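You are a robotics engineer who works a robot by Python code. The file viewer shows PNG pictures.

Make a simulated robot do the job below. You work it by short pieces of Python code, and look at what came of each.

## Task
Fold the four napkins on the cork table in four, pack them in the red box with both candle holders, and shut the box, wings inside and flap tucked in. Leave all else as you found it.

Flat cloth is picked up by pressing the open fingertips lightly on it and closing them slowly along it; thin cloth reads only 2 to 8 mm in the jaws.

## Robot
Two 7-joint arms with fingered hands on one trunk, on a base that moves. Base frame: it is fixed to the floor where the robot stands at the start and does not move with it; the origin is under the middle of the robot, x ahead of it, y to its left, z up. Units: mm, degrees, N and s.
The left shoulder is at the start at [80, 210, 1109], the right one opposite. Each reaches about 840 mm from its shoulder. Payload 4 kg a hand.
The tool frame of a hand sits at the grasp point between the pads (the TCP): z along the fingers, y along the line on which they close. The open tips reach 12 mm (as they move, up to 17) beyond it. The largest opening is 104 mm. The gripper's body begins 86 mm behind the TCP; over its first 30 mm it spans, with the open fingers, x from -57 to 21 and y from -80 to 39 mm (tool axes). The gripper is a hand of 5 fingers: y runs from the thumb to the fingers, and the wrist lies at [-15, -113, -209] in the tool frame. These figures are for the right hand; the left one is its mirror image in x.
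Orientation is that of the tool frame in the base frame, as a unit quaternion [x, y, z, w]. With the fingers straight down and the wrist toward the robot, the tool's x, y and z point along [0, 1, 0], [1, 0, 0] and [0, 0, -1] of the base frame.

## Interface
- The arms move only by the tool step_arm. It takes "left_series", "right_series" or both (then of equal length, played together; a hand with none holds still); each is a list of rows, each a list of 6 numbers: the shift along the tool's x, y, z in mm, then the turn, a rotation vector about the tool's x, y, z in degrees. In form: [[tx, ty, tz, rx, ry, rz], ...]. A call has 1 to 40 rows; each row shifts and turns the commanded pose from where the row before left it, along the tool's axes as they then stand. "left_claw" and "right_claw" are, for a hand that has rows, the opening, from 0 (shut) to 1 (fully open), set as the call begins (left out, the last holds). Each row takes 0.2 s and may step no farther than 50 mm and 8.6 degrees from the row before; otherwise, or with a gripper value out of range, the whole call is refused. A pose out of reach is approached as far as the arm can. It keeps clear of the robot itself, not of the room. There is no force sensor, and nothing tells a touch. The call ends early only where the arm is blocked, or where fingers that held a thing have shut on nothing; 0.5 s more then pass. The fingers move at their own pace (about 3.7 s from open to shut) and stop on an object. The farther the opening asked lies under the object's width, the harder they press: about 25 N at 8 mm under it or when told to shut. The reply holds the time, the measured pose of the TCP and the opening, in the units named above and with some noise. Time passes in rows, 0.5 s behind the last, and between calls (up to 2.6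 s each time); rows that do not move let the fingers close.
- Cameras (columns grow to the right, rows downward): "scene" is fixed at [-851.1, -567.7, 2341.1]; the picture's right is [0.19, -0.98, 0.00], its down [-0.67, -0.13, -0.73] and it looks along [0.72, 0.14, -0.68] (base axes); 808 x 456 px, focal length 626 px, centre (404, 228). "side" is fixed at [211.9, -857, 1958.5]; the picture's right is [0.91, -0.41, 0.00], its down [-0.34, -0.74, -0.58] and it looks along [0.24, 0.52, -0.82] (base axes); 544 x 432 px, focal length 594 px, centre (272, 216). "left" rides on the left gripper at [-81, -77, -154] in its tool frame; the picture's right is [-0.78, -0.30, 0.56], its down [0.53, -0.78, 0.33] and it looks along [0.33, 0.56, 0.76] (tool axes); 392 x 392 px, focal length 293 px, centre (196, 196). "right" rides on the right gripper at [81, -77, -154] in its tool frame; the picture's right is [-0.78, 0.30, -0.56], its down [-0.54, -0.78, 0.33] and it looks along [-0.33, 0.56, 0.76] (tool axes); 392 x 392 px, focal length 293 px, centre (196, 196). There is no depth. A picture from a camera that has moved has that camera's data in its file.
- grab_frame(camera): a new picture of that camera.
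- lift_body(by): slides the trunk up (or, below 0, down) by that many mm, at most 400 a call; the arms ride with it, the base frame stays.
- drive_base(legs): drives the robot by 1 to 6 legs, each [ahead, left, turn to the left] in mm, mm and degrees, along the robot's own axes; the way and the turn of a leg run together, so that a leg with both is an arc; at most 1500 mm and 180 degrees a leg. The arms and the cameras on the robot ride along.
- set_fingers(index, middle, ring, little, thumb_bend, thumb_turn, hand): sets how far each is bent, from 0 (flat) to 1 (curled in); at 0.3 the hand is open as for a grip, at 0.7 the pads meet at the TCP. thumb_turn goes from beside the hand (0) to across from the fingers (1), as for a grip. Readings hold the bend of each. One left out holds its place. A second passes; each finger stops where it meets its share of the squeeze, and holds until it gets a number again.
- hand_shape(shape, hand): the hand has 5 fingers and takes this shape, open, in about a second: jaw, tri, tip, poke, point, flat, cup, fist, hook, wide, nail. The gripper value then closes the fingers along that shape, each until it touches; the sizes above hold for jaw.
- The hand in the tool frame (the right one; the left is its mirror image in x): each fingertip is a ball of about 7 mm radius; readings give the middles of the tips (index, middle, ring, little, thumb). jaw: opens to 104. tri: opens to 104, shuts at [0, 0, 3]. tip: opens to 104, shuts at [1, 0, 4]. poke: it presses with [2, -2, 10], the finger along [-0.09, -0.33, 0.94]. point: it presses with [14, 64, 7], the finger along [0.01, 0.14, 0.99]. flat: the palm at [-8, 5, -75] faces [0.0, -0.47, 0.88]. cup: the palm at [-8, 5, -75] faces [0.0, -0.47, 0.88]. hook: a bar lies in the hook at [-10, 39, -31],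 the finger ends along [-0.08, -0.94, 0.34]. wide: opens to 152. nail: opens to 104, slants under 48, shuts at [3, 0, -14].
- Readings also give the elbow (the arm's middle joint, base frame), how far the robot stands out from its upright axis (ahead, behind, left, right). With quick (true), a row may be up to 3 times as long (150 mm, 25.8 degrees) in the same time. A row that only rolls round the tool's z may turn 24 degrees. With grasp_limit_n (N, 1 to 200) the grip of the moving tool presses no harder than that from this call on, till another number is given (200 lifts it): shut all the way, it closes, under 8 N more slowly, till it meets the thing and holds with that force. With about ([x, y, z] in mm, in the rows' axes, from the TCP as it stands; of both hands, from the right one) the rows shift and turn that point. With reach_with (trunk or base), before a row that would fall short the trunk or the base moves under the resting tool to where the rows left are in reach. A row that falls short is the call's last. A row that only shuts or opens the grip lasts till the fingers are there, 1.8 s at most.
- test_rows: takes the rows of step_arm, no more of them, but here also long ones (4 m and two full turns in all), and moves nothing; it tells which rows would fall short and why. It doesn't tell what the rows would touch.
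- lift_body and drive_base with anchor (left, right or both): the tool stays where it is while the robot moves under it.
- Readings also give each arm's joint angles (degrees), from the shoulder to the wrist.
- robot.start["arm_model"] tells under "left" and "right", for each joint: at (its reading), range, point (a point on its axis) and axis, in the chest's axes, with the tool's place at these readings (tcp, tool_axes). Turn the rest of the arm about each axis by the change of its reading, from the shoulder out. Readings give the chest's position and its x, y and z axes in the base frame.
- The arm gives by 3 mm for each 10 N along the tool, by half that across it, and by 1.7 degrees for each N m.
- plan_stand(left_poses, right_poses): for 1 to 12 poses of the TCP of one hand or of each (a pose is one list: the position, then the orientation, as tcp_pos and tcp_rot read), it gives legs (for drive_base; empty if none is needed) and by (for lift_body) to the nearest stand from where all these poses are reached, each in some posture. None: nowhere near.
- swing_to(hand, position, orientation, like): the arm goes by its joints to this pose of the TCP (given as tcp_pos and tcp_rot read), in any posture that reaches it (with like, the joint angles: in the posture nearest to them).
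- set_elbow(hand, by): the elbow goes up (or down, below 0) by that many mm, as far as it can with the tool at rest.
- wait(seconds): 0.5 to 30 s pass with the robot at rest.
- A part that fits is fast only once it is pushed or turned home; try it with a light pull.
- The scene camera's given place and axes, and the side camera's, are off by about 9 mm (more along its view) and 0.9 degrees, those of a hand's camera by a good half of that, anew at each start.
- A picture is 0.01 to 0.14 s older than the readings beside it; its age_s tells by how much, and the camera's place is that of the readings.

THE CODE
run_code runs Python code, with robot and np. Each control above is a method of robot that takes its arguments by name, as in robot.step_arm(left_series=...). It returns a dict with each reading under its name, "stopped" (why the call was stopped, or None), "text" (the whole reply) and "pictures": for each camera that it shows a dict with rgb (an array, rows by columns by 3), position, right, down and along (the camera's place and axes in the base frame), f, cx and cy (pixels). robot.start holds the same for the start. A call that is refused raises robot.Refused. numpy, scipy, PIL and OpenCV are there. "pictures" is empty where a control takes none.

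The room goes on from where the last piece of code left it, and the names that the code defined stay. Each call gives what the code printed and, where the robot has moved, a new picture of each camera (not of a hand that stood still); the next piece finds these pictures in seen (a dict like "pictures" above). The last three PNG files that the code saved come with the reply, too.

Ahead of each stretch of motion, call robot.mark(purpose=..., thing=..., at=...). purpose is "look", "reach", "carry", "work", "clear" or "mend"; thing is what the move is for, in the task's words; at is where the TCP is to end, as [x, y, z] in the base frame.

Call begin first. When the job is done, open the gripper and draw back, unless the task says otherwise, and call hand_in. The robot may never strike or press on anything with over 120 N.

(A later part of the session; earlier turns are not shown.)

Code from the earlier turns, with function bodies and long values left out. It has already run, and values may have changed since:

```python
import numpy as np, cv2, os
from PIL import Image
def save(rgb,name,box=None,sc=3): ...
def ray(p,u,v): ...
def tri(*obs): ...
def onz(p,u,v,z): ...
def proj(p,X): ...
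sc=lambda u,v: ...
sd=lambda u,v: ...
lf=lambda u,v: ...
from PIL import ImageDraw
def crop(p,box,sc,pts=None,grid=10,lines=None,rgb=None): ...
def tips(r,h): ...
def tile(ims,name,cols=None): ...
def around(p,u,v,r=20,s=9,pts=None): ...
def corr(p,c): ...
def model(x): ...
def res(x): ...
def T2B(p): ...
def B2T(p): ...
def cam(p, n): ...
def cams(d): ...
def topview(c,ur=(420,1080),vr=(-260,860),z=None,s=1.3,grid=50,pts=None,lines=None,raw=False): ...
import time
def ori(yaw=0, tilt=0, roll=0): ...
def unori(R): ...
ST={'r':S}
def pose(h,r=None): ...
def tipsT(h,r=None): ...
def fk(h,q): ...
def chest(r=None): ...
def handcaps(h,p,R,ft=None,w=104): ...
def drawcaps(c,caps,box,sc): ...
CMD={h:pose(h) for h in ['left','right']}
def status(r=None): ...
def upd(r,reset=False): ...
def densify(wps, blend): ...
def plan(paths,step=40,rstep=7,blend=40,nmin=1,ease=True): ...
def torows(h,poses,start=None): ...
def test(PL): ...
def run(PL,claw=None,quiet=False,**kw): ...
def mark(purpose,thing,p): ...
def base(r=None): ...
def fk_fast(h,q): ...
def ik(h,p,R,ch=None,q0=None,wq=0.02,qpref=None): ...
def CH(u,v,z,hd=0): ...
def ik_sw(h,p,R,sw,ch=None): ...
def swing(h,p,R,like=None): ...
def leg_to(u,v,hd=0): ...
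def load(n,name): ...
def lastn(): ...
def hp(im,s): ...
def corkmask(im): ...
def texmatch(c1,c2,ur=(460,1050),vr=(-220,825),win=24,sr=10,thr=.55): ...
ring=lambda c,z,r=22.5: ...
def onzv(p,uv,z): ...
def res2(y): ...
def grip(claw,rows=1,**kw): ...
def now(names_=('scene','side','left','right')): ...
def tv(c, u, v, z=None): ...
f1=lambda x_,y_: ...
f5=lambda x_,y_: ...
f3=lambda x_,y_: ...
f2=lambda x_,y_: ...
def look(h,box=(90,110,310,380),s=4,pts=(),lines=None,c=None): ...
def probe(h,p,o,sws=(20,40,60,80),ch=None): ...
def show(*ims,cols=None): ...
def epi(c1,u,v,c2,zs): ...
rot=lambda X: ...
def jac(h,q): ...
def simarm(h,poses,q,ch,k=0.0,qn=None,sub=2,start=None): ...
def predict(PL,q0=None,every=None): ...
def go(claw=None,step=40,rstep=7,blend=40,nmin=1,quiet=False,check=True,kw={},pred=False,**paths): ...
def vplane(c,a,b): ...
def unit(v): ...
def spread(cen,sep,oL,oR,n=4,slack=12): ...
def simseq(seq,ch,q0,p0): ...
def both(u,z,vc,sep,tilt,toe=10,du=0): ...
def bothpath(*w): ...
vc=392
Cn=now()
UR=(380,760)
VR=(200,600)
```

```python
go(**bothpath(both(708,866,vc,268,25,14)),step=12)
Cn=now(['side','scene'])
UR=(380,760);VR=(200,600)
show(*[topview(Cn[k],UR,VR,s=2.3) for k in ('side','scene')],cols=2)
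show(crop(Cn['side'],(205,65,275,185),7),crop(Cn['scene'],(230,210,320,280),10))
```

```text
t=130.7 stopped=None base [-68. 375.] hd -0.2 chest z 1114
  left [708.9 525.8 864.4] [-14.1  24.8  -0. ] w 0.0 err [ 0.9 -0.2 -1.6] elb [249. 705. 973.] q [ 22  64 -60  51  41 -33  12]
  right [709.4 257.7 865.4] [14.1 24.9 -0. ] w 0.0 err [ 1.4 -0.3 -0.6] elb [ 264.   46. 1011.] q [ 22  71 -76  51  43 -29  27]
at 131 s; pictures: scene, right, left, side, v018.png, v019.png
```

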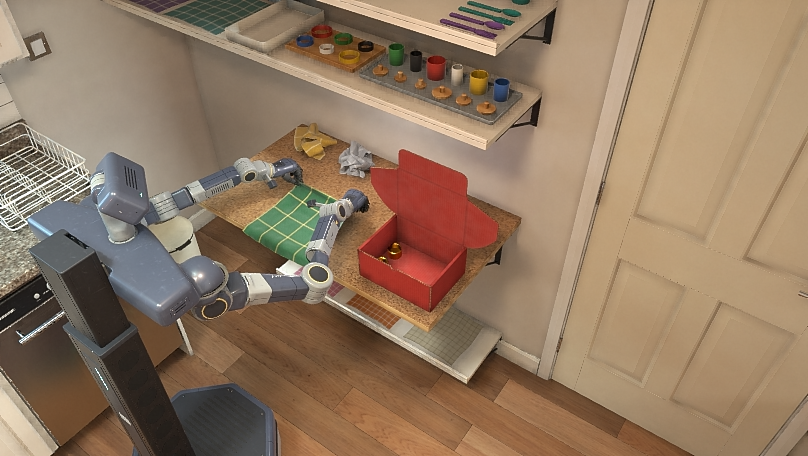

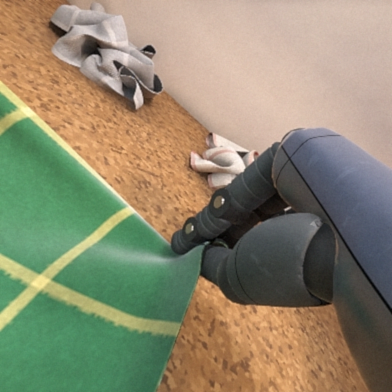

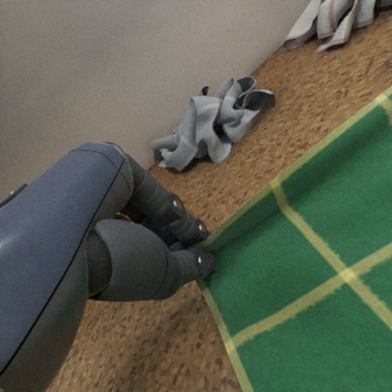

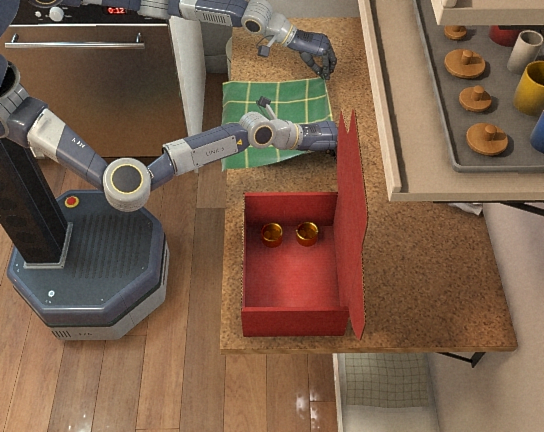

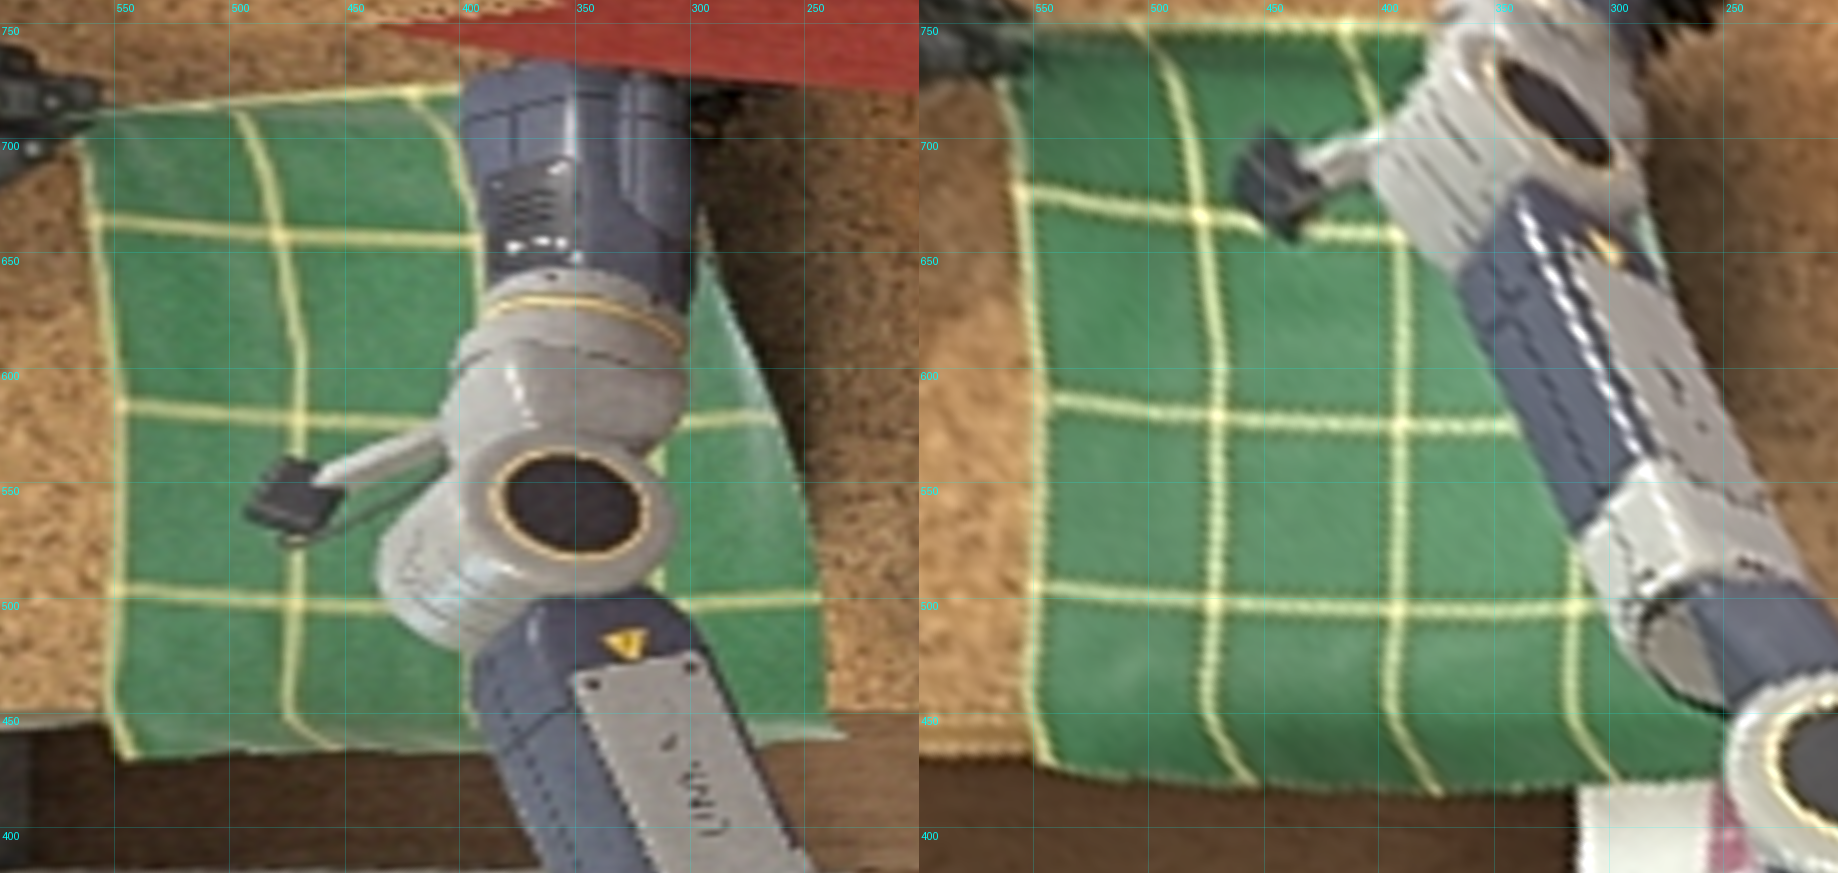

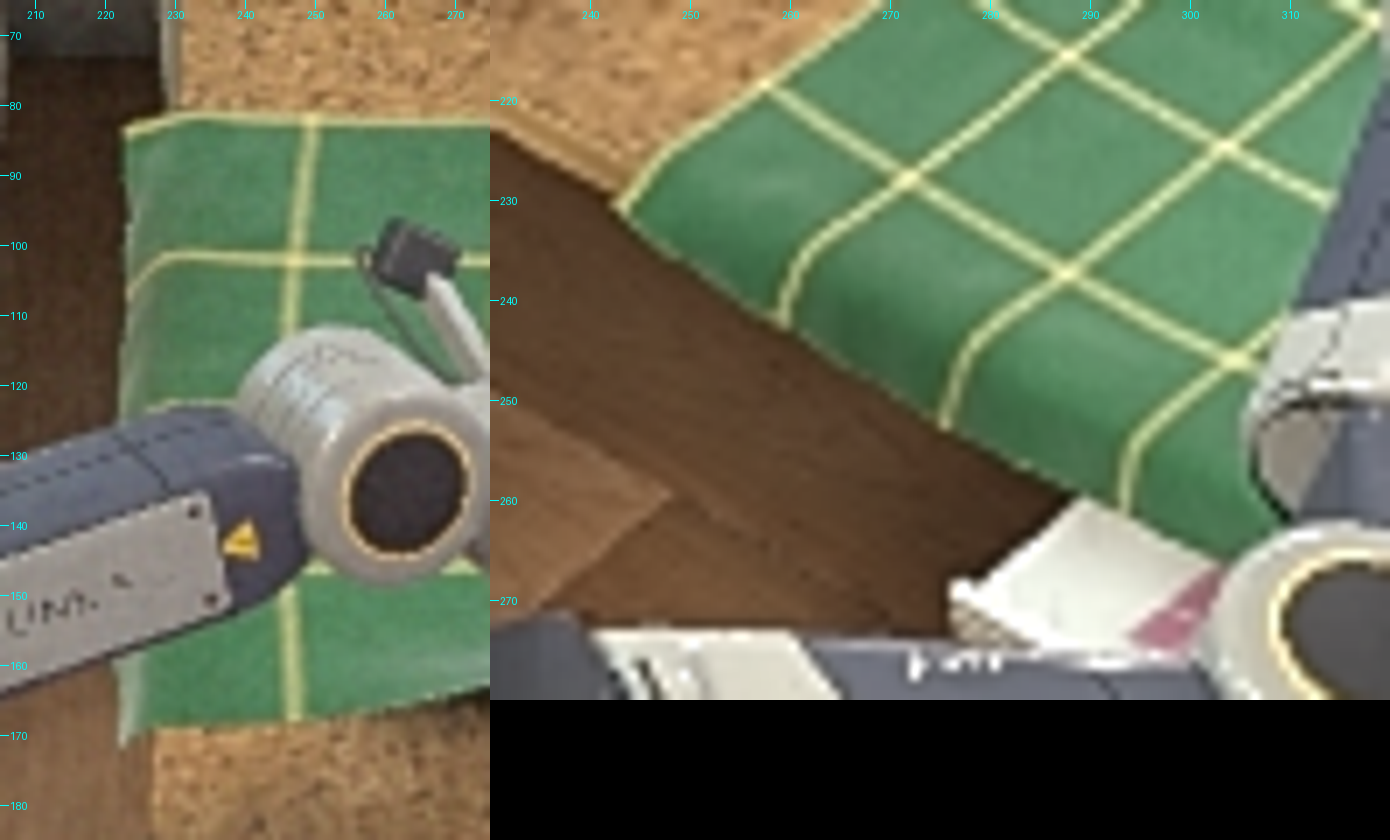

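```python
print('NL corner',tri((Cn['side'],222.5,83.5),(Cn['scene'],242.5,230.5)))
mark('work','green napkin',(442,526,836))
go(**bothpath(both(665,915,vc,268,25,14),both(585,945,vc,268,27,14),both(505,912,vc,268,30,14),both(452,848,vc,268,33,14)),step=[22,25,22,14],blend=40,pred=True)
Cn=now()
UR=(380,680);VR=(200,600)
show(*[topview(Cn[k],UR,VR,s=2.3) for k in ('side','scene')],look('left',(120,100,392,392),3,c=Cn['left']),look('right',(0,100,272,392),3,c=Cn['right']),cols=2)
```

```text
NL corner (array([429. , 547.2, 818.2]), [0.8, 0.8])
 pred left q [ 84.  20. -96. 116.  11. -43.  10.] elb [  4. 698. 832.] min elb z 832 v range 698.0 760.0 margins [ 23.  60.  51.  31. 125.  59. 147.] max j6 -35
 pred right q [  72.   40. -103.  116.   -4.  -43.   46.] elb [ 54. -20. 887.] min elb z 887 v range -36.0 42.0 margins [ 35.  53.  44.  31. 122.  62. 126.] max j6 -30
t=134.7 stopped=None base [-68. 375.] hd -0.2 chest z 1113
  left [452.2 525.4 847.8] [-13.7  33.   -0.1] w 0.0 err [ 0.2 -0.6 -0.2] elb [  2. 700. 834.] q [ 83  21 -96 116  10 -42  12]
  right [452.6 258.4 848.1] [13.9 33.   0. ] w 0.0 err [0.6 0.4 0.1] elb [ 56. -21. 886.] q [  71   40 -102  116   -5  -44   47]
at 135 s; pictures: scene, right, left, side, v020.png
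```

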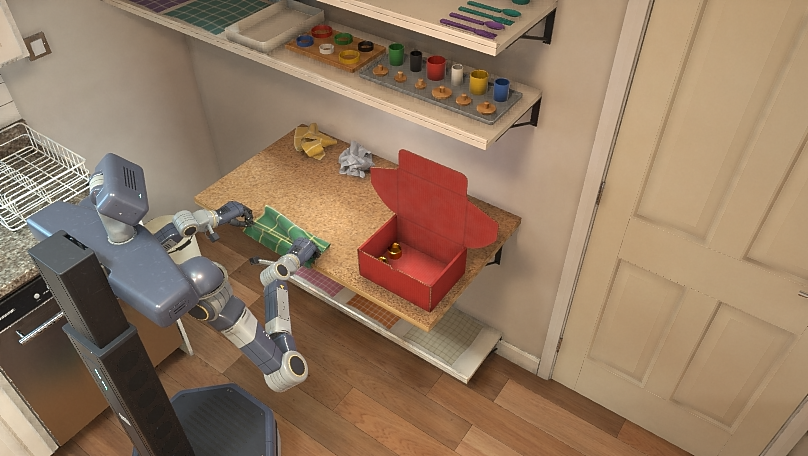

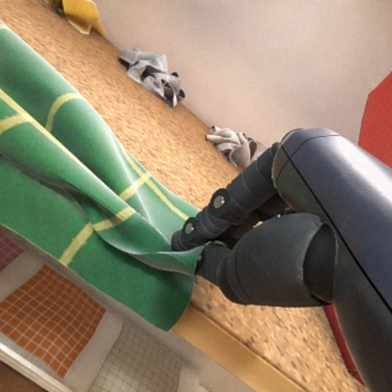

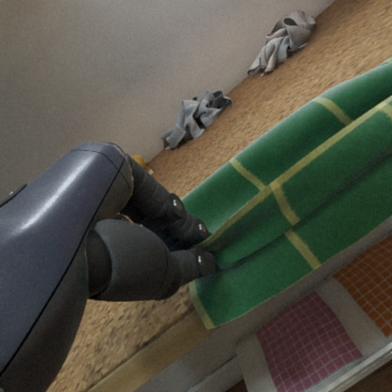

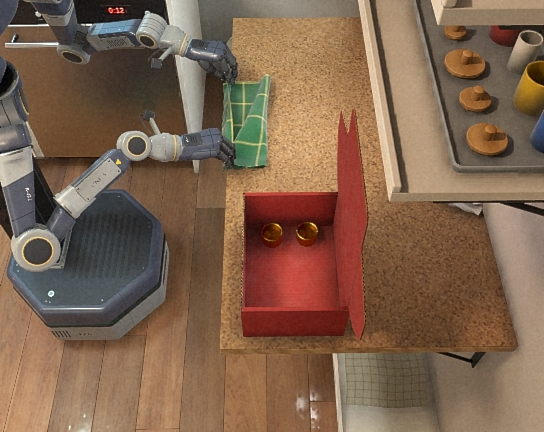

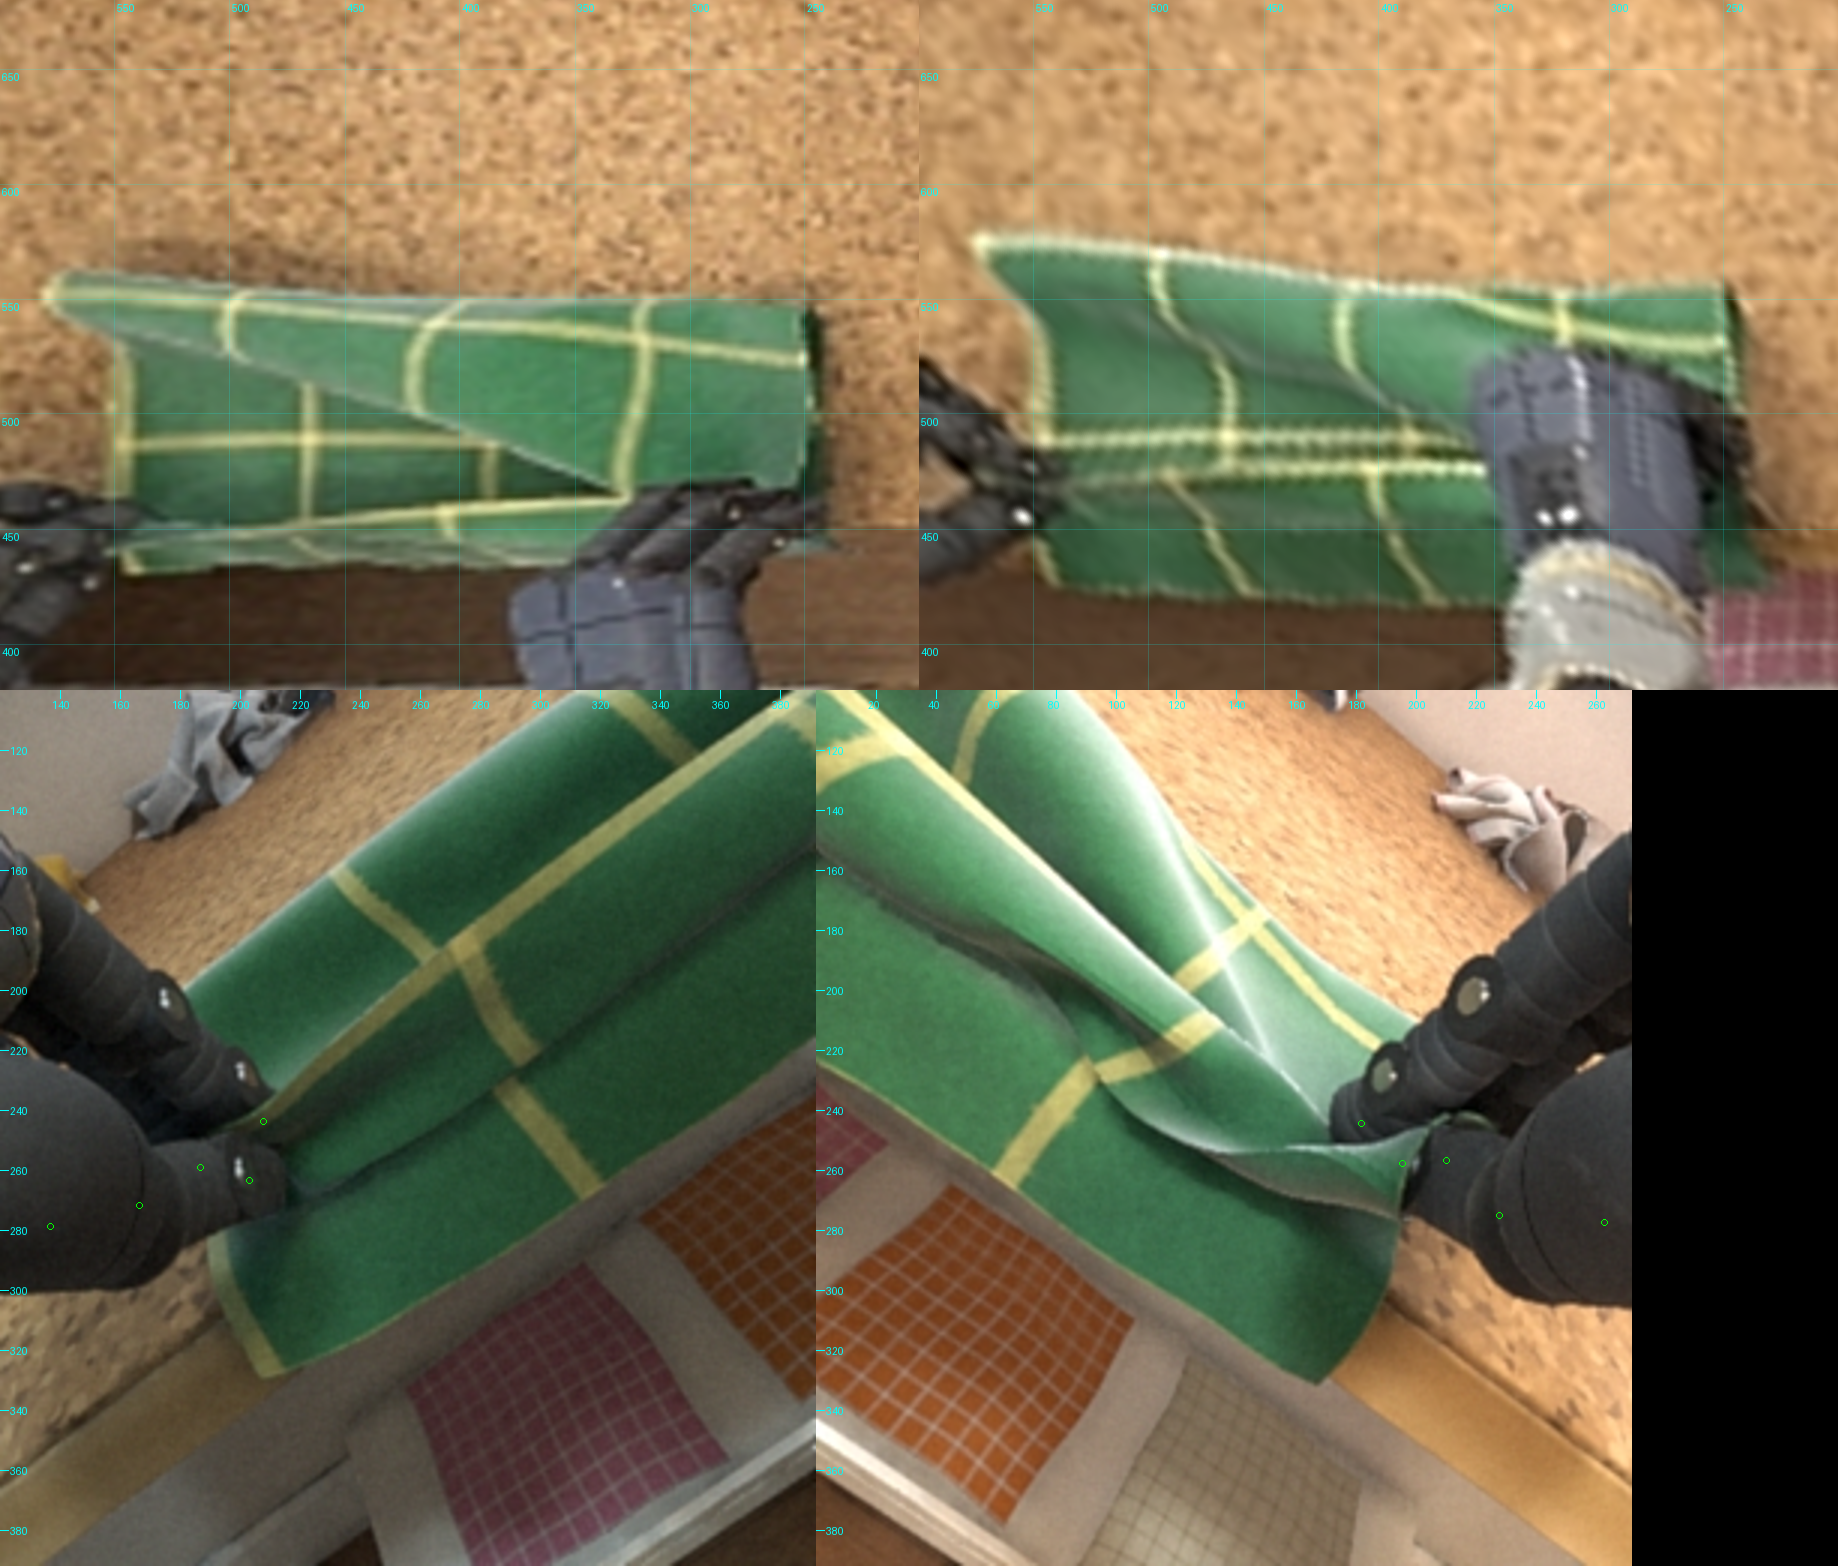

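```python
def simfold(path,c=17.,N=25,S_=314.,grip_s=15,mu=0.8,x0=426.,T=5.,hist=0.0,clamp=None,edge=450.7):
    # 2D strip; node 0 is the free near edge, the last node is the pinch. z=0 table. mm,s
    Ls=S_-grip_s;l=Ls/(N-1);g=9810.;dt=2.5e-4
    X=np.c_[x0+np.arange(N)*l,np.zeros(N)];V=np.zeros_like(X)
    path=np.vstack([X[-1],path]);d=np.r_[0,np.cumsum(np.linalg.norm(np.diff(path,axis=0),axis=1))]
    kb=g*c**3/l**4;ks=0.35/dt**2/2;n=int(T/dt);snaps=[];th0=np.zeros(N-2)
    for i in range(n+2000):
        s=min(1,i/n)*d[-1];tgt=np.array([np.interp(s,d,path[:,0]),np.interp(s,d,path[:,1])])
        e=np.diff(X,axis=0);L=np.hypot(e[:,0],e[:,1]);t=e/L[:,None];F=np.zeros_like(X);F[:,1]-=g
        f=(ks*(L-l)+200*np.sum(np.diff(V,axis=0)*t,1))[:,None]*t;F[:-1]+=f;F[1:]-=f
        th=np.arctan2(t[:-1,0]*t[1:,1]-t[:-1,1]*t[1:,0],np.sum(t[:-1]*t[1:],1))
        if hist: th0=np.clip(th0,th-hist*l,th+hist*l);M=kb*l*(th+(th-th0)*1.0)
        else: M=kb*l*th
        nn=np.c_[-t[:,1],t[:,0]];a=M[:,None]*nn[:-1];b=M[:,None]*nn[1:]
        F[:-2]-=a;F[1:-1]+=a+b;F[2:]-=b
        V+=dt*(F-12*V);Xn=X+dt*V
        pen=(Xn[:,1]<0)&(Xn[:,0]>edge-30)
        dv=np.where(pen,-Xn[:,1]/dt,0);V[:,1]+=dv;V[:,0]-=np.sign(V[:,0])*np.minimum(abs(V[:,0]),mu*dv)
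        V[-1]=(tgt-X[-1])/dt;X=X+dt*V
        if i%(n//10)==0:snaps.append(X.copy())
    snaps.append(X.copy());return snaps
def drawsn(sn,path,sc=2.2):
    im=Image.new('RGB',(int(330*sc),int(150*sc)),'white');d=ImageDraw.Draw(im)
    T_=lambda p:((p[0]-410)*sc,(140-p[1])*sc)
    for k,X in enumerate(sn): d.line([T_(p) for p in X],fill=(0,0,0) if k==len(sn)-1 else (120,170,220),width=2 if k==len(sn)-1 else 1)
    d.line([T_(p) for p in path],fill=(255,0,0));return im
paths={'old':[(708,46),(665,95),(585,122),(505,92),(452,28)],
 'h90':[(708,46),(650,80),(585,90),(510,72),(445,20)],
 'h70':[(708,46),(650,66),(585,70),(510,60),(445,20)],
 'h55':[(708,46),(650,55),(500,55),(460,40),(442,15)],
 'h80b':[(708,46),(650,75),(560,80),(480,62),(450,40),(440,15)],
 'h40':[(708,40),(480,40),(442,15)]}
ims=[];t0=time.time()
for k,p in paths.items():
    sn=simfold(np.array(p,float),T=3.);X=sn[-1];print(k,'near end',X[0].round(0),'fold at',X[:,0].max().round(0),'height',X[:-3,1].max().round(0));ims.append(drawsn(sn,p))
print(time.time()-t0);show(*ims,cols=2)
```

```text
old near end [426.   0.] fold at 575.0 height 13.0
h90 near end [426.   0.] fold at 575.0 height 12.0
h70 near end [426.   0.] fold at 575.0 height 12.0
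h55 near end [426.   0.] fold at 575.0 height 12.0
h80b near end [426.   0.] fold at 575.0 height 14.0
h40 near end [426.   0.] fold at 575.0 height 12.0
4.666112184524536
at 135 s; pictures: v021.png
```

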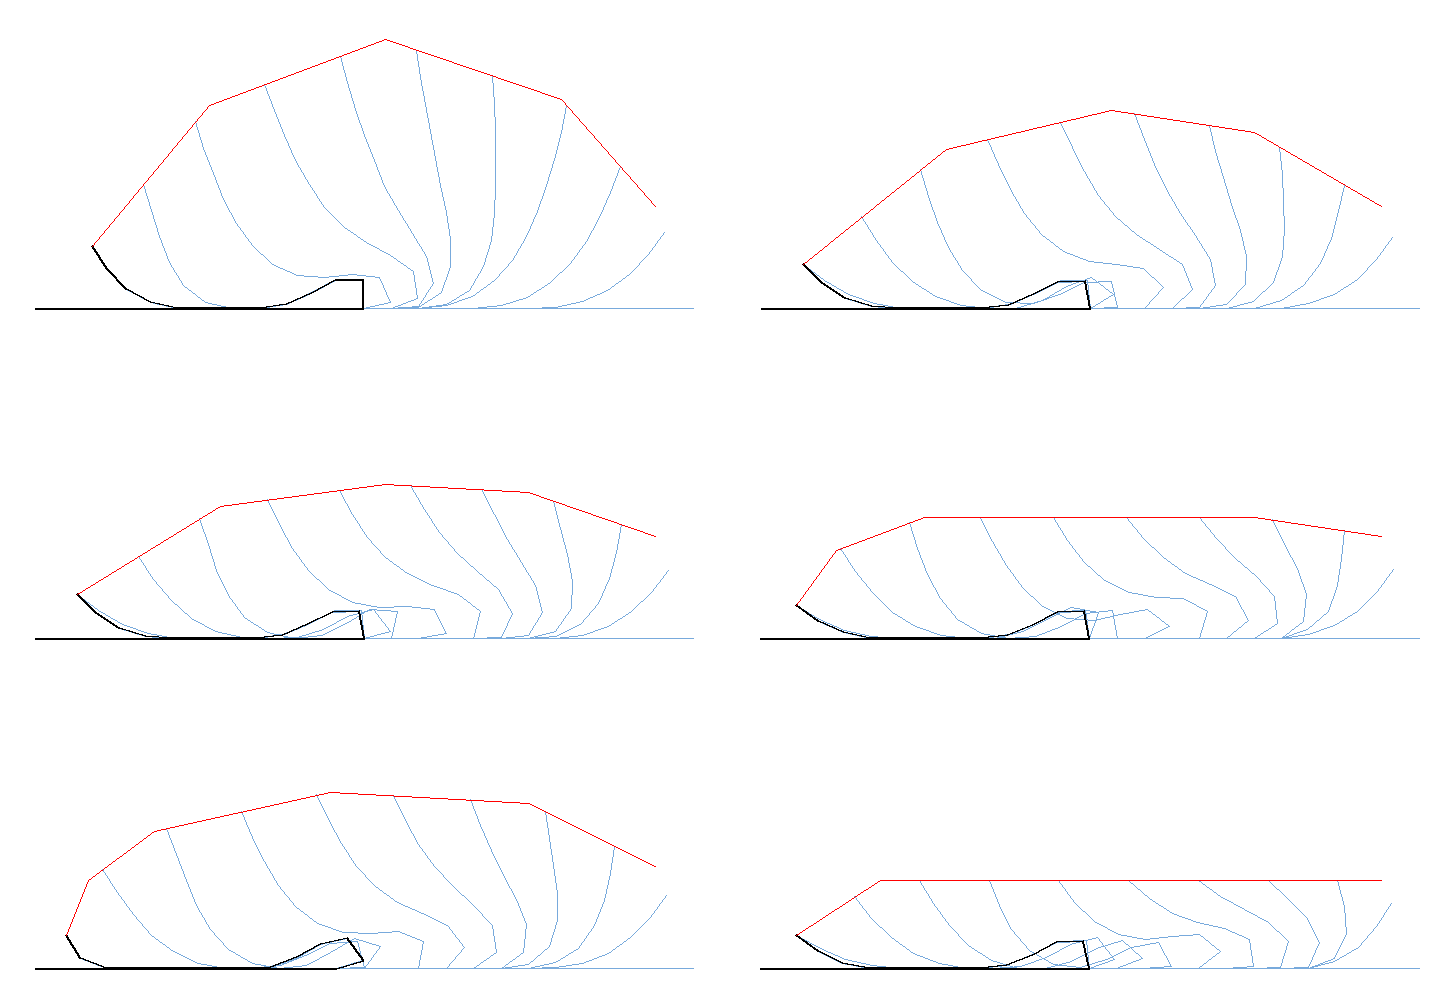

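```python
ims=[]
for c_,N_,hi in [(25,13,0),(32,25,0),(25,25,0.02)]:
  for k in ('old','h90','h55'):
    p=paths[k];sn=simfold(np.array(p,float),c=c_,N=N_,T=3.,hist=hi);X=sn[-1];print(c_,N_,hi,k,'near end',X[0].round(0),'fold at',X[:,0].max().round(0),'height',X[:-3,1].max().round(0));ims.append(drawsn(sn,p,1.9))
show(*ims,cols=3)
Cn=now()
show(crop(Cn['side'],(215,65,285,180),8),crop(Cn['scene'],(235,195,335,275),10))
```

```text
25 13 0 old near end [425.   0.] fold at 574.0 height 21.0
25 13 0 h90 near end [425.   0.] fold at 574.0 height 20.0
25 13 0 h55 near end [424.   0.] fold at 574.0 height 20.0
32 25 0 old near end [425.   0.] fold at 572.0 height 27.0
32 25 0 h90 near end [425.   0.] fold at 571.0 height 28.0
32 25 0 h55 near end [425.   0.] fold at 571.0 height 28.0
25 25 0.02 old near end [426.   0.] fold at 574.0 height 23.0
25 25 0.02 h90 near end [426.   0.] fold at 573.0 height 23.0
25 25 0.02 h55 near end [425.   0.] fold at 573.0 height 23.0
at 138 s; pictures: v022.png, v023.png
```

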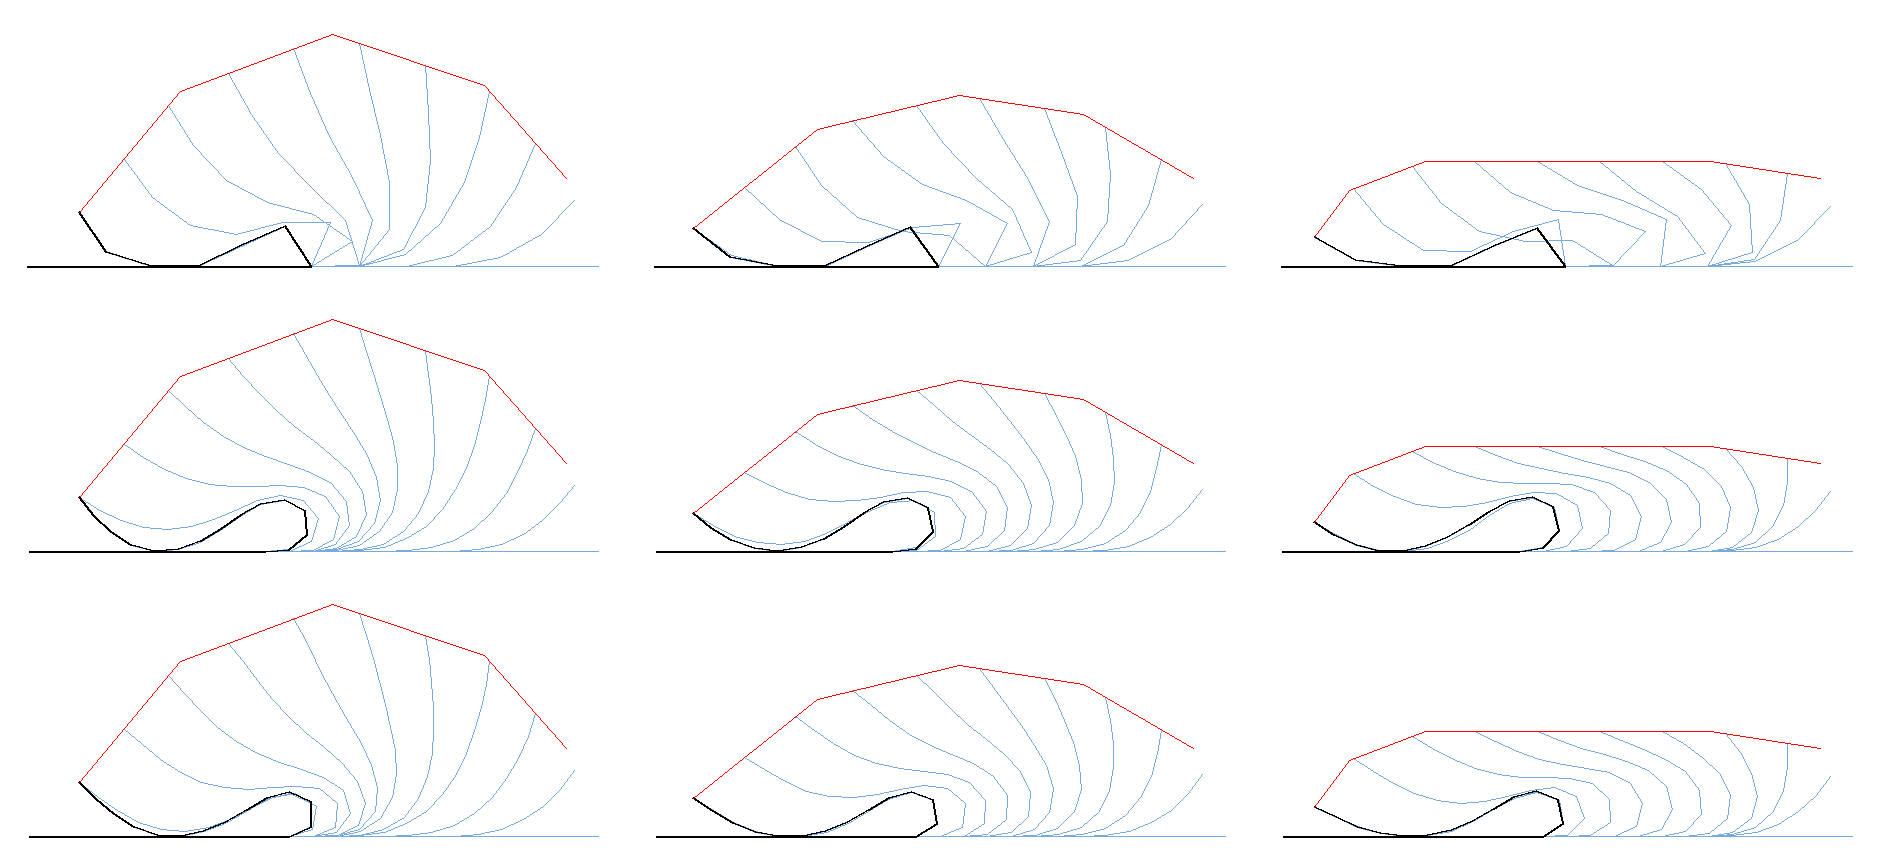

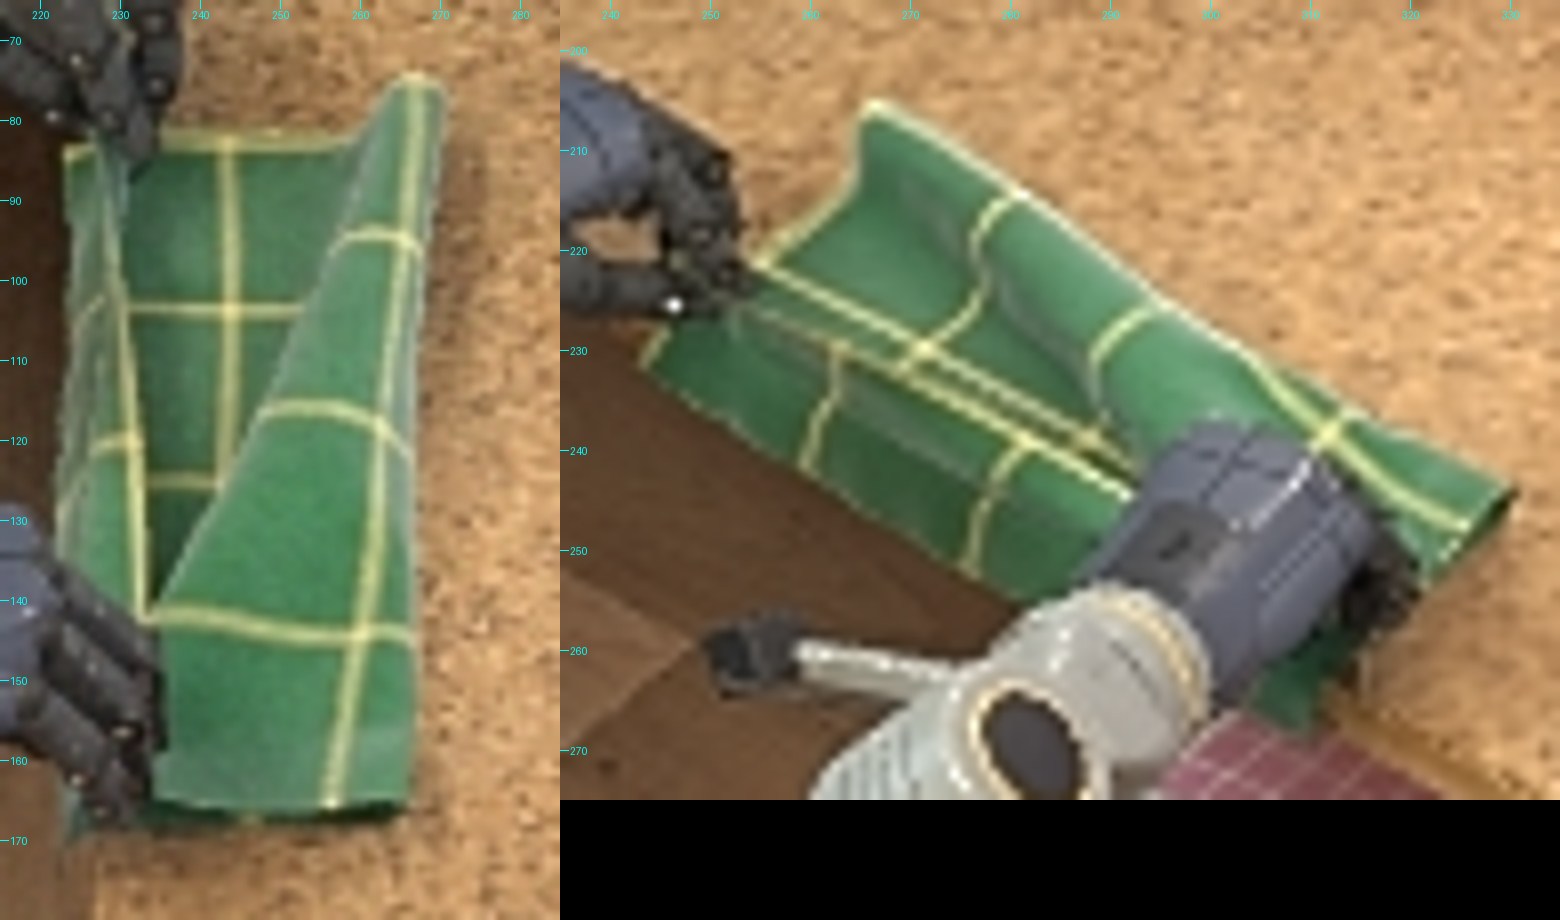

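```python
Sd,Sc=Cn['side'],Cn['scene']
for n_,a,b in [('crest L',(266.5,74.5),(266.5,205.5)),('mid x s1',(266,94.5),(280.5,214.5)),('mid x s2',(262.5,118),(295,226.5)),('mid x s3',(260.5,144.5),(311.5,238.3)),('mid R',(256,165.5),(325,247.7)),('3rd x s1',(243.8,103.7),(271,229.7)),('3rd L',(243,82),(255,221)),('top s1',(230.3,102.5),(262.7,229.5)),('top s2',(231.7,120),(281.5,239)),('fold R',(265.5,165),(330,243.5))]:
    print(n_,tri((Sd,*a),(Sc,*b)))
```

```text
crest L (array([550.6, 542.4, 852.2]), [0.2, 0.2])
mid x s1 (array([548.8, 472.7, 845.5]), [0.0, 0.0])
mid x s2 (array([539.1, 395.9, 835.7]), [0.4, 0.4])
mid x s3 (array([533.7, 314.7, 825.9]), [0.7, 0.7])
mid R (array([522.6, 243.2, 829.6]), [0.8, 0.8])
3rd x s1 (array([489. , 466.4, 819.6]), [0.6, 0.6])
3rd L (array([485.8, 541.8, 825.9]), [0.8, 0.8])
top s1 (array([454.8, 463. , 839.1]), [8.8, 8.8])
top s2 (array([460. , 383.9, 842.9]), [0.4, 0.4])
fold R (array([545.9, 240.8, 833. ]), [0.1, 0.1])
at 138 s; pictures: none, as the robot has not moved
```

```python
mark('mend','green napkin',(570,526,965))
go(**bothpath(both(480,935,vc,268,33,14),both(570,975,vc,270,35,14)),step=22,blend=40)
def foldview(Cn=None):
    Cn=Cn or now()
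    show(crop(Cn['side'],(205,20,345,185),5),crop(Cn['scene'],(225,160,365,280),6.8),look('left',(120,100,392,392),2.8,c=Cn['left']),look('right',(0,100,272,392),2.8,c=Cn['right']),cols=2);return Cn
Cn=foldview()
```

```text
t=140.2 stopped=None base [-68. 375.] hd -0.2 chest z 1113
  left [570.5 526.3 974.7] [-13.8  34.8   0.1] w 0.0 err [ 0.5 -0.7 -0.3] elb [172. 757. 923.] q [ 42  53 -60 100  24 -53  25]
  right [570.5 257.2 975.2] [14.2 34.8  0.1] w 0.0 err [0.5 0.2 0.2] elb [190. -32. 984.] q [ 44  65 -74 100  22 -49  45]
at 140 s; pictures: scene, right, left, side, v024.png
```

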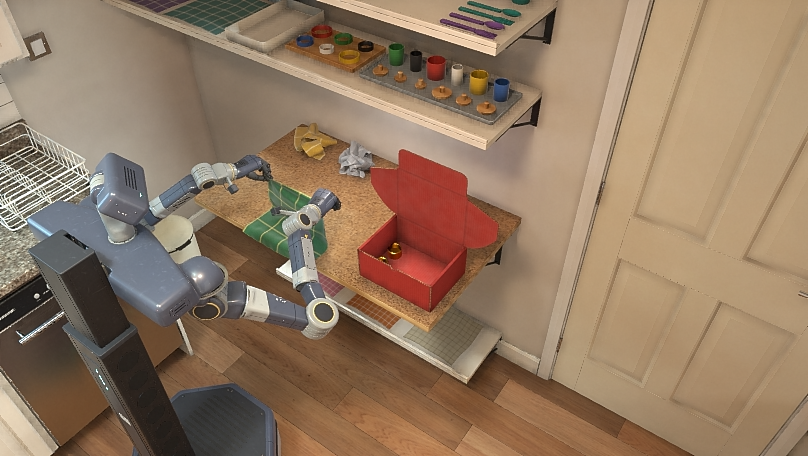

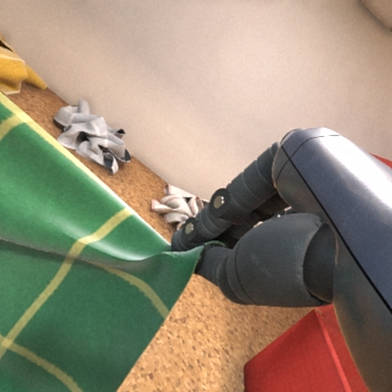

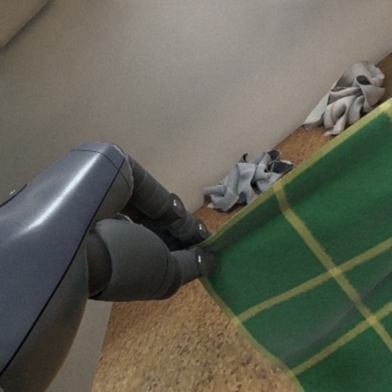

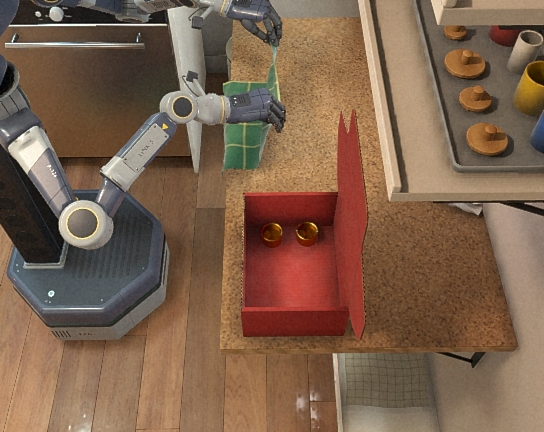

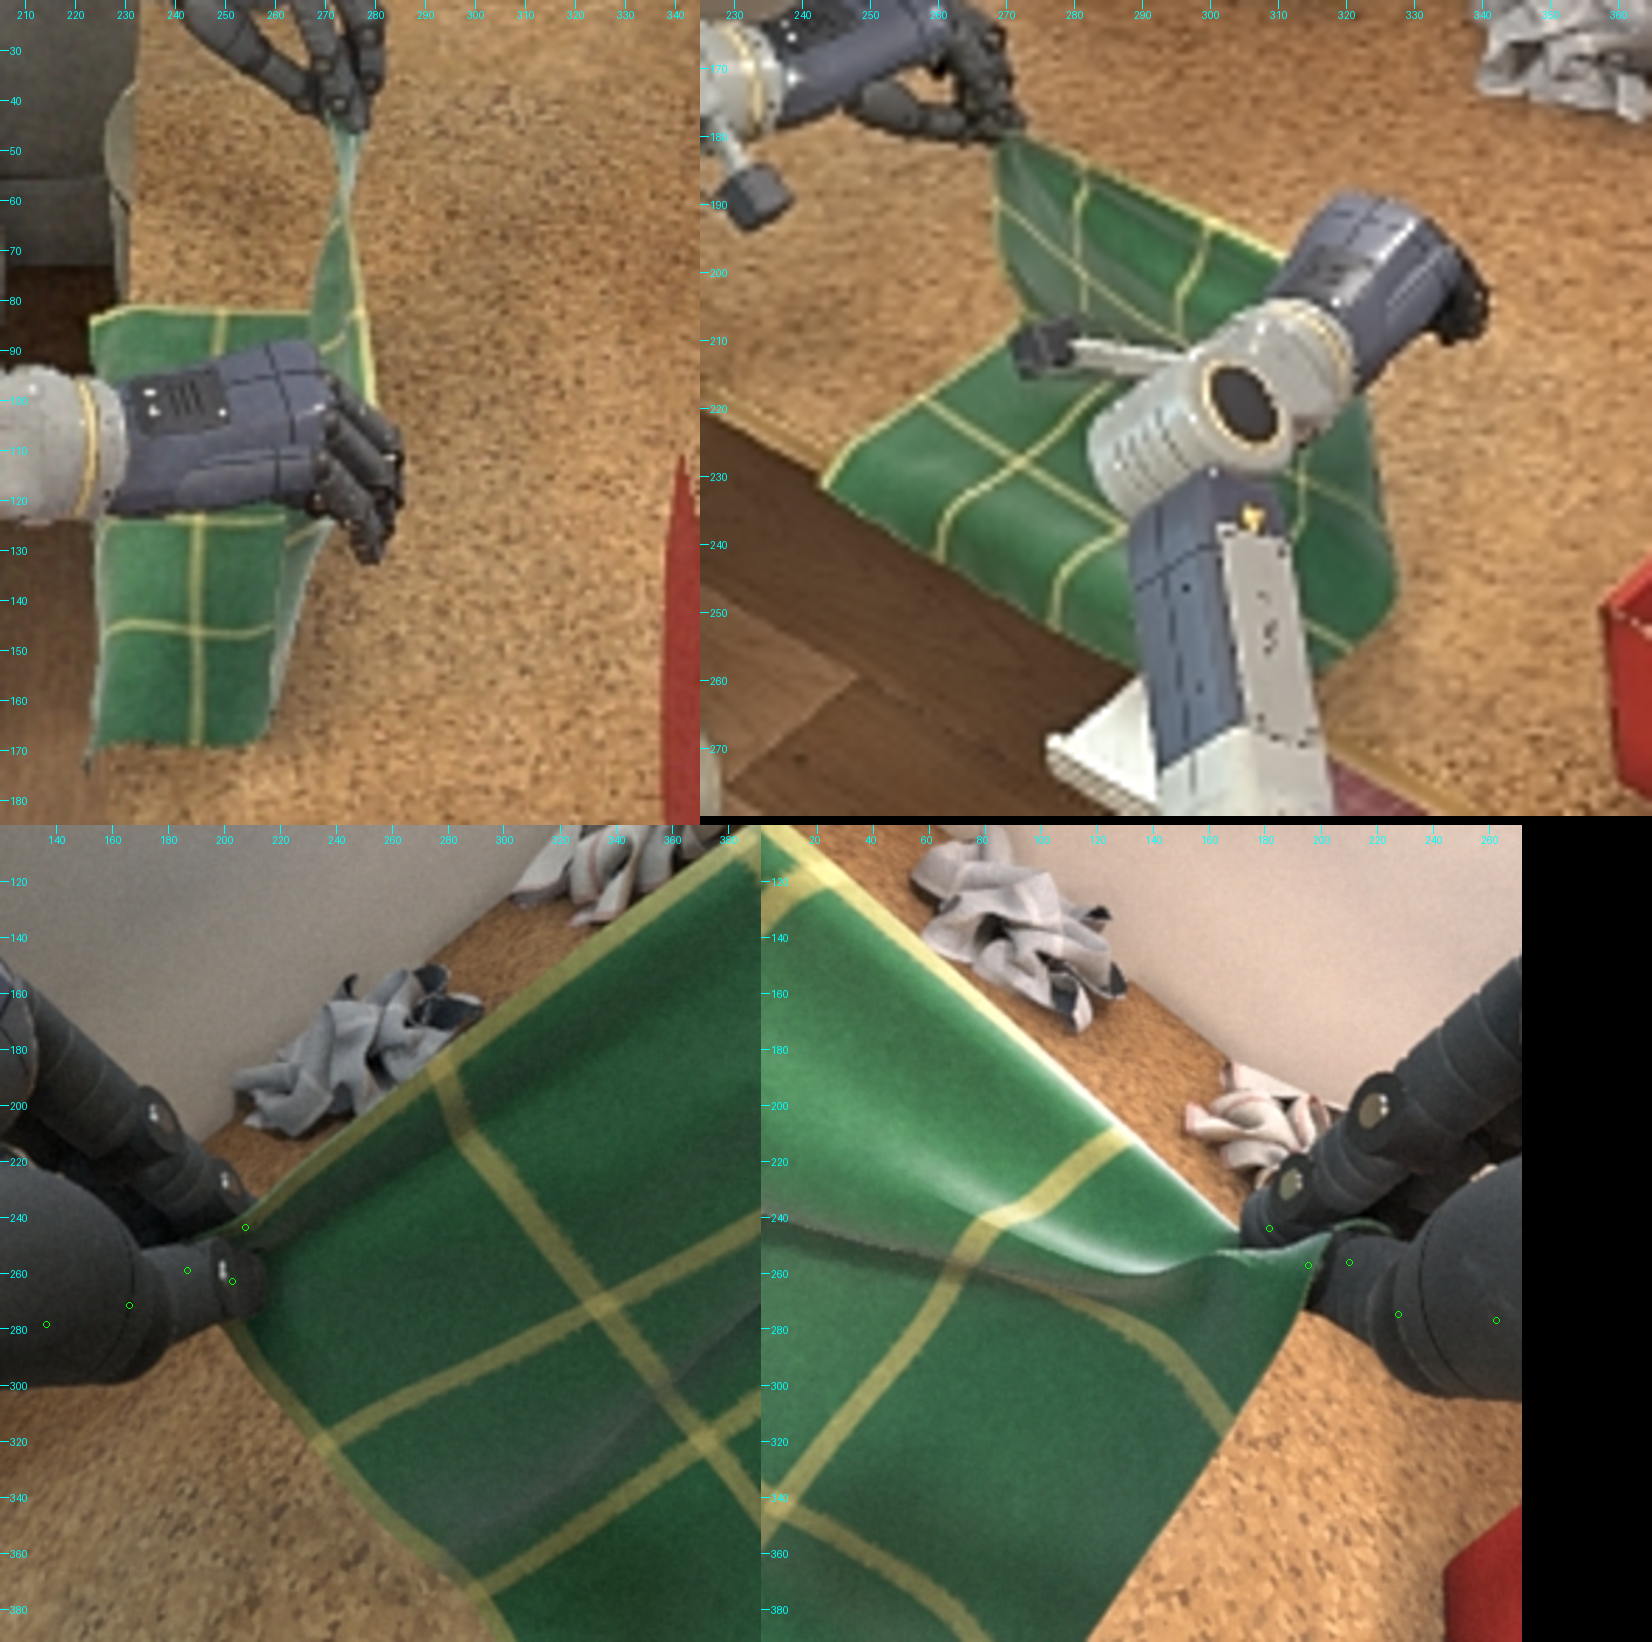

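```python
mark('mend','green napkin',(722,256,838))
go(left=[((650,526,925),ori(-14,28)),((712,526,860),ori(-14,25))],right=[((655,257,920),ori(14,25)),((724,257,838),ori(14,15))],step=[25,18],blend=40)
r=grip({'right':44/104})
go(right=[((715,262,885),ori(10,5))],step=15)
Cn=now()
UR=(400,780);VR=(190,600)
show(topview(Cn['scene'],UR,VR,s=2.3),look('right',(0,100,300,392),3,c=Cn['right']),topview(Cn['side'],UR,VR,s=2.3),topview(Cn['right'],(620,780),(200,380),s=5,grid=20),cols=2)
```

```text
t=143.1 stopped=None base [-68. 375.] hd -0.2 chest z 1114
  left [712.9 525.4 858.9] [-14.1  24.8   0.2] w 0.0 err [ 0.9 -0.6 -1.1] elb [251. 700. 973.] q [ 21  64 -59  49  41 -32  10]
  right [725.7 257.2 837.8] [14.1 15.2  0.2] w 0.0 err [ 1.7  0.2 -0.2] elb [ 287.   92. 1028.] q [ 12  74 -72  32  62 -33   7]
t=144.6 stopped=None base [-68. 375.] hd -0.2 chest z 1114
  left [712.5 526.3 859. ] [-14.1  24.8   0.2] w 0.0 err [ 0.5  0.3 -1. ] elb [251. 701. 973.] q [ 21  64 -59  49  41 -32  10]
  right [726.4 256.7 840.1] [14.  15.2  0.1] w 46.0 err [ 2.4 -0.3  2.1] elb [ 287.   92. 1029.] q [ 12  75 -72  31  61 -34   7]
{'right': [[6.4, 28.9, 4.3], [-11.3, 29.3, 4.3], [-27.0, 29.0, 1.0], [-42.3, 32.0, -12.3], [0.2, -29.5, 1.8]]}
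t=146.6 stopped=None base [-68. 375.] hd -0.2 chest z 1113
  left [712.6 526.2 859. ] [-14.1  24.8   0.2] w 0.0 err [ 0.6  0.2 -1. ] elb [251. 701. 972.] q [ 21  64 -59  49  41 -32  10]
  right [716.3 261.9 885.2] [ 9.7  5.  -0.1] w 45.4 err [ 1.3 -0.1  0.2] elb [ 303.  120. 1075.] q [  6  84 -73  24  66 -49   9]
at 147 s; pictures: scene, right, left, side, v025.png
```

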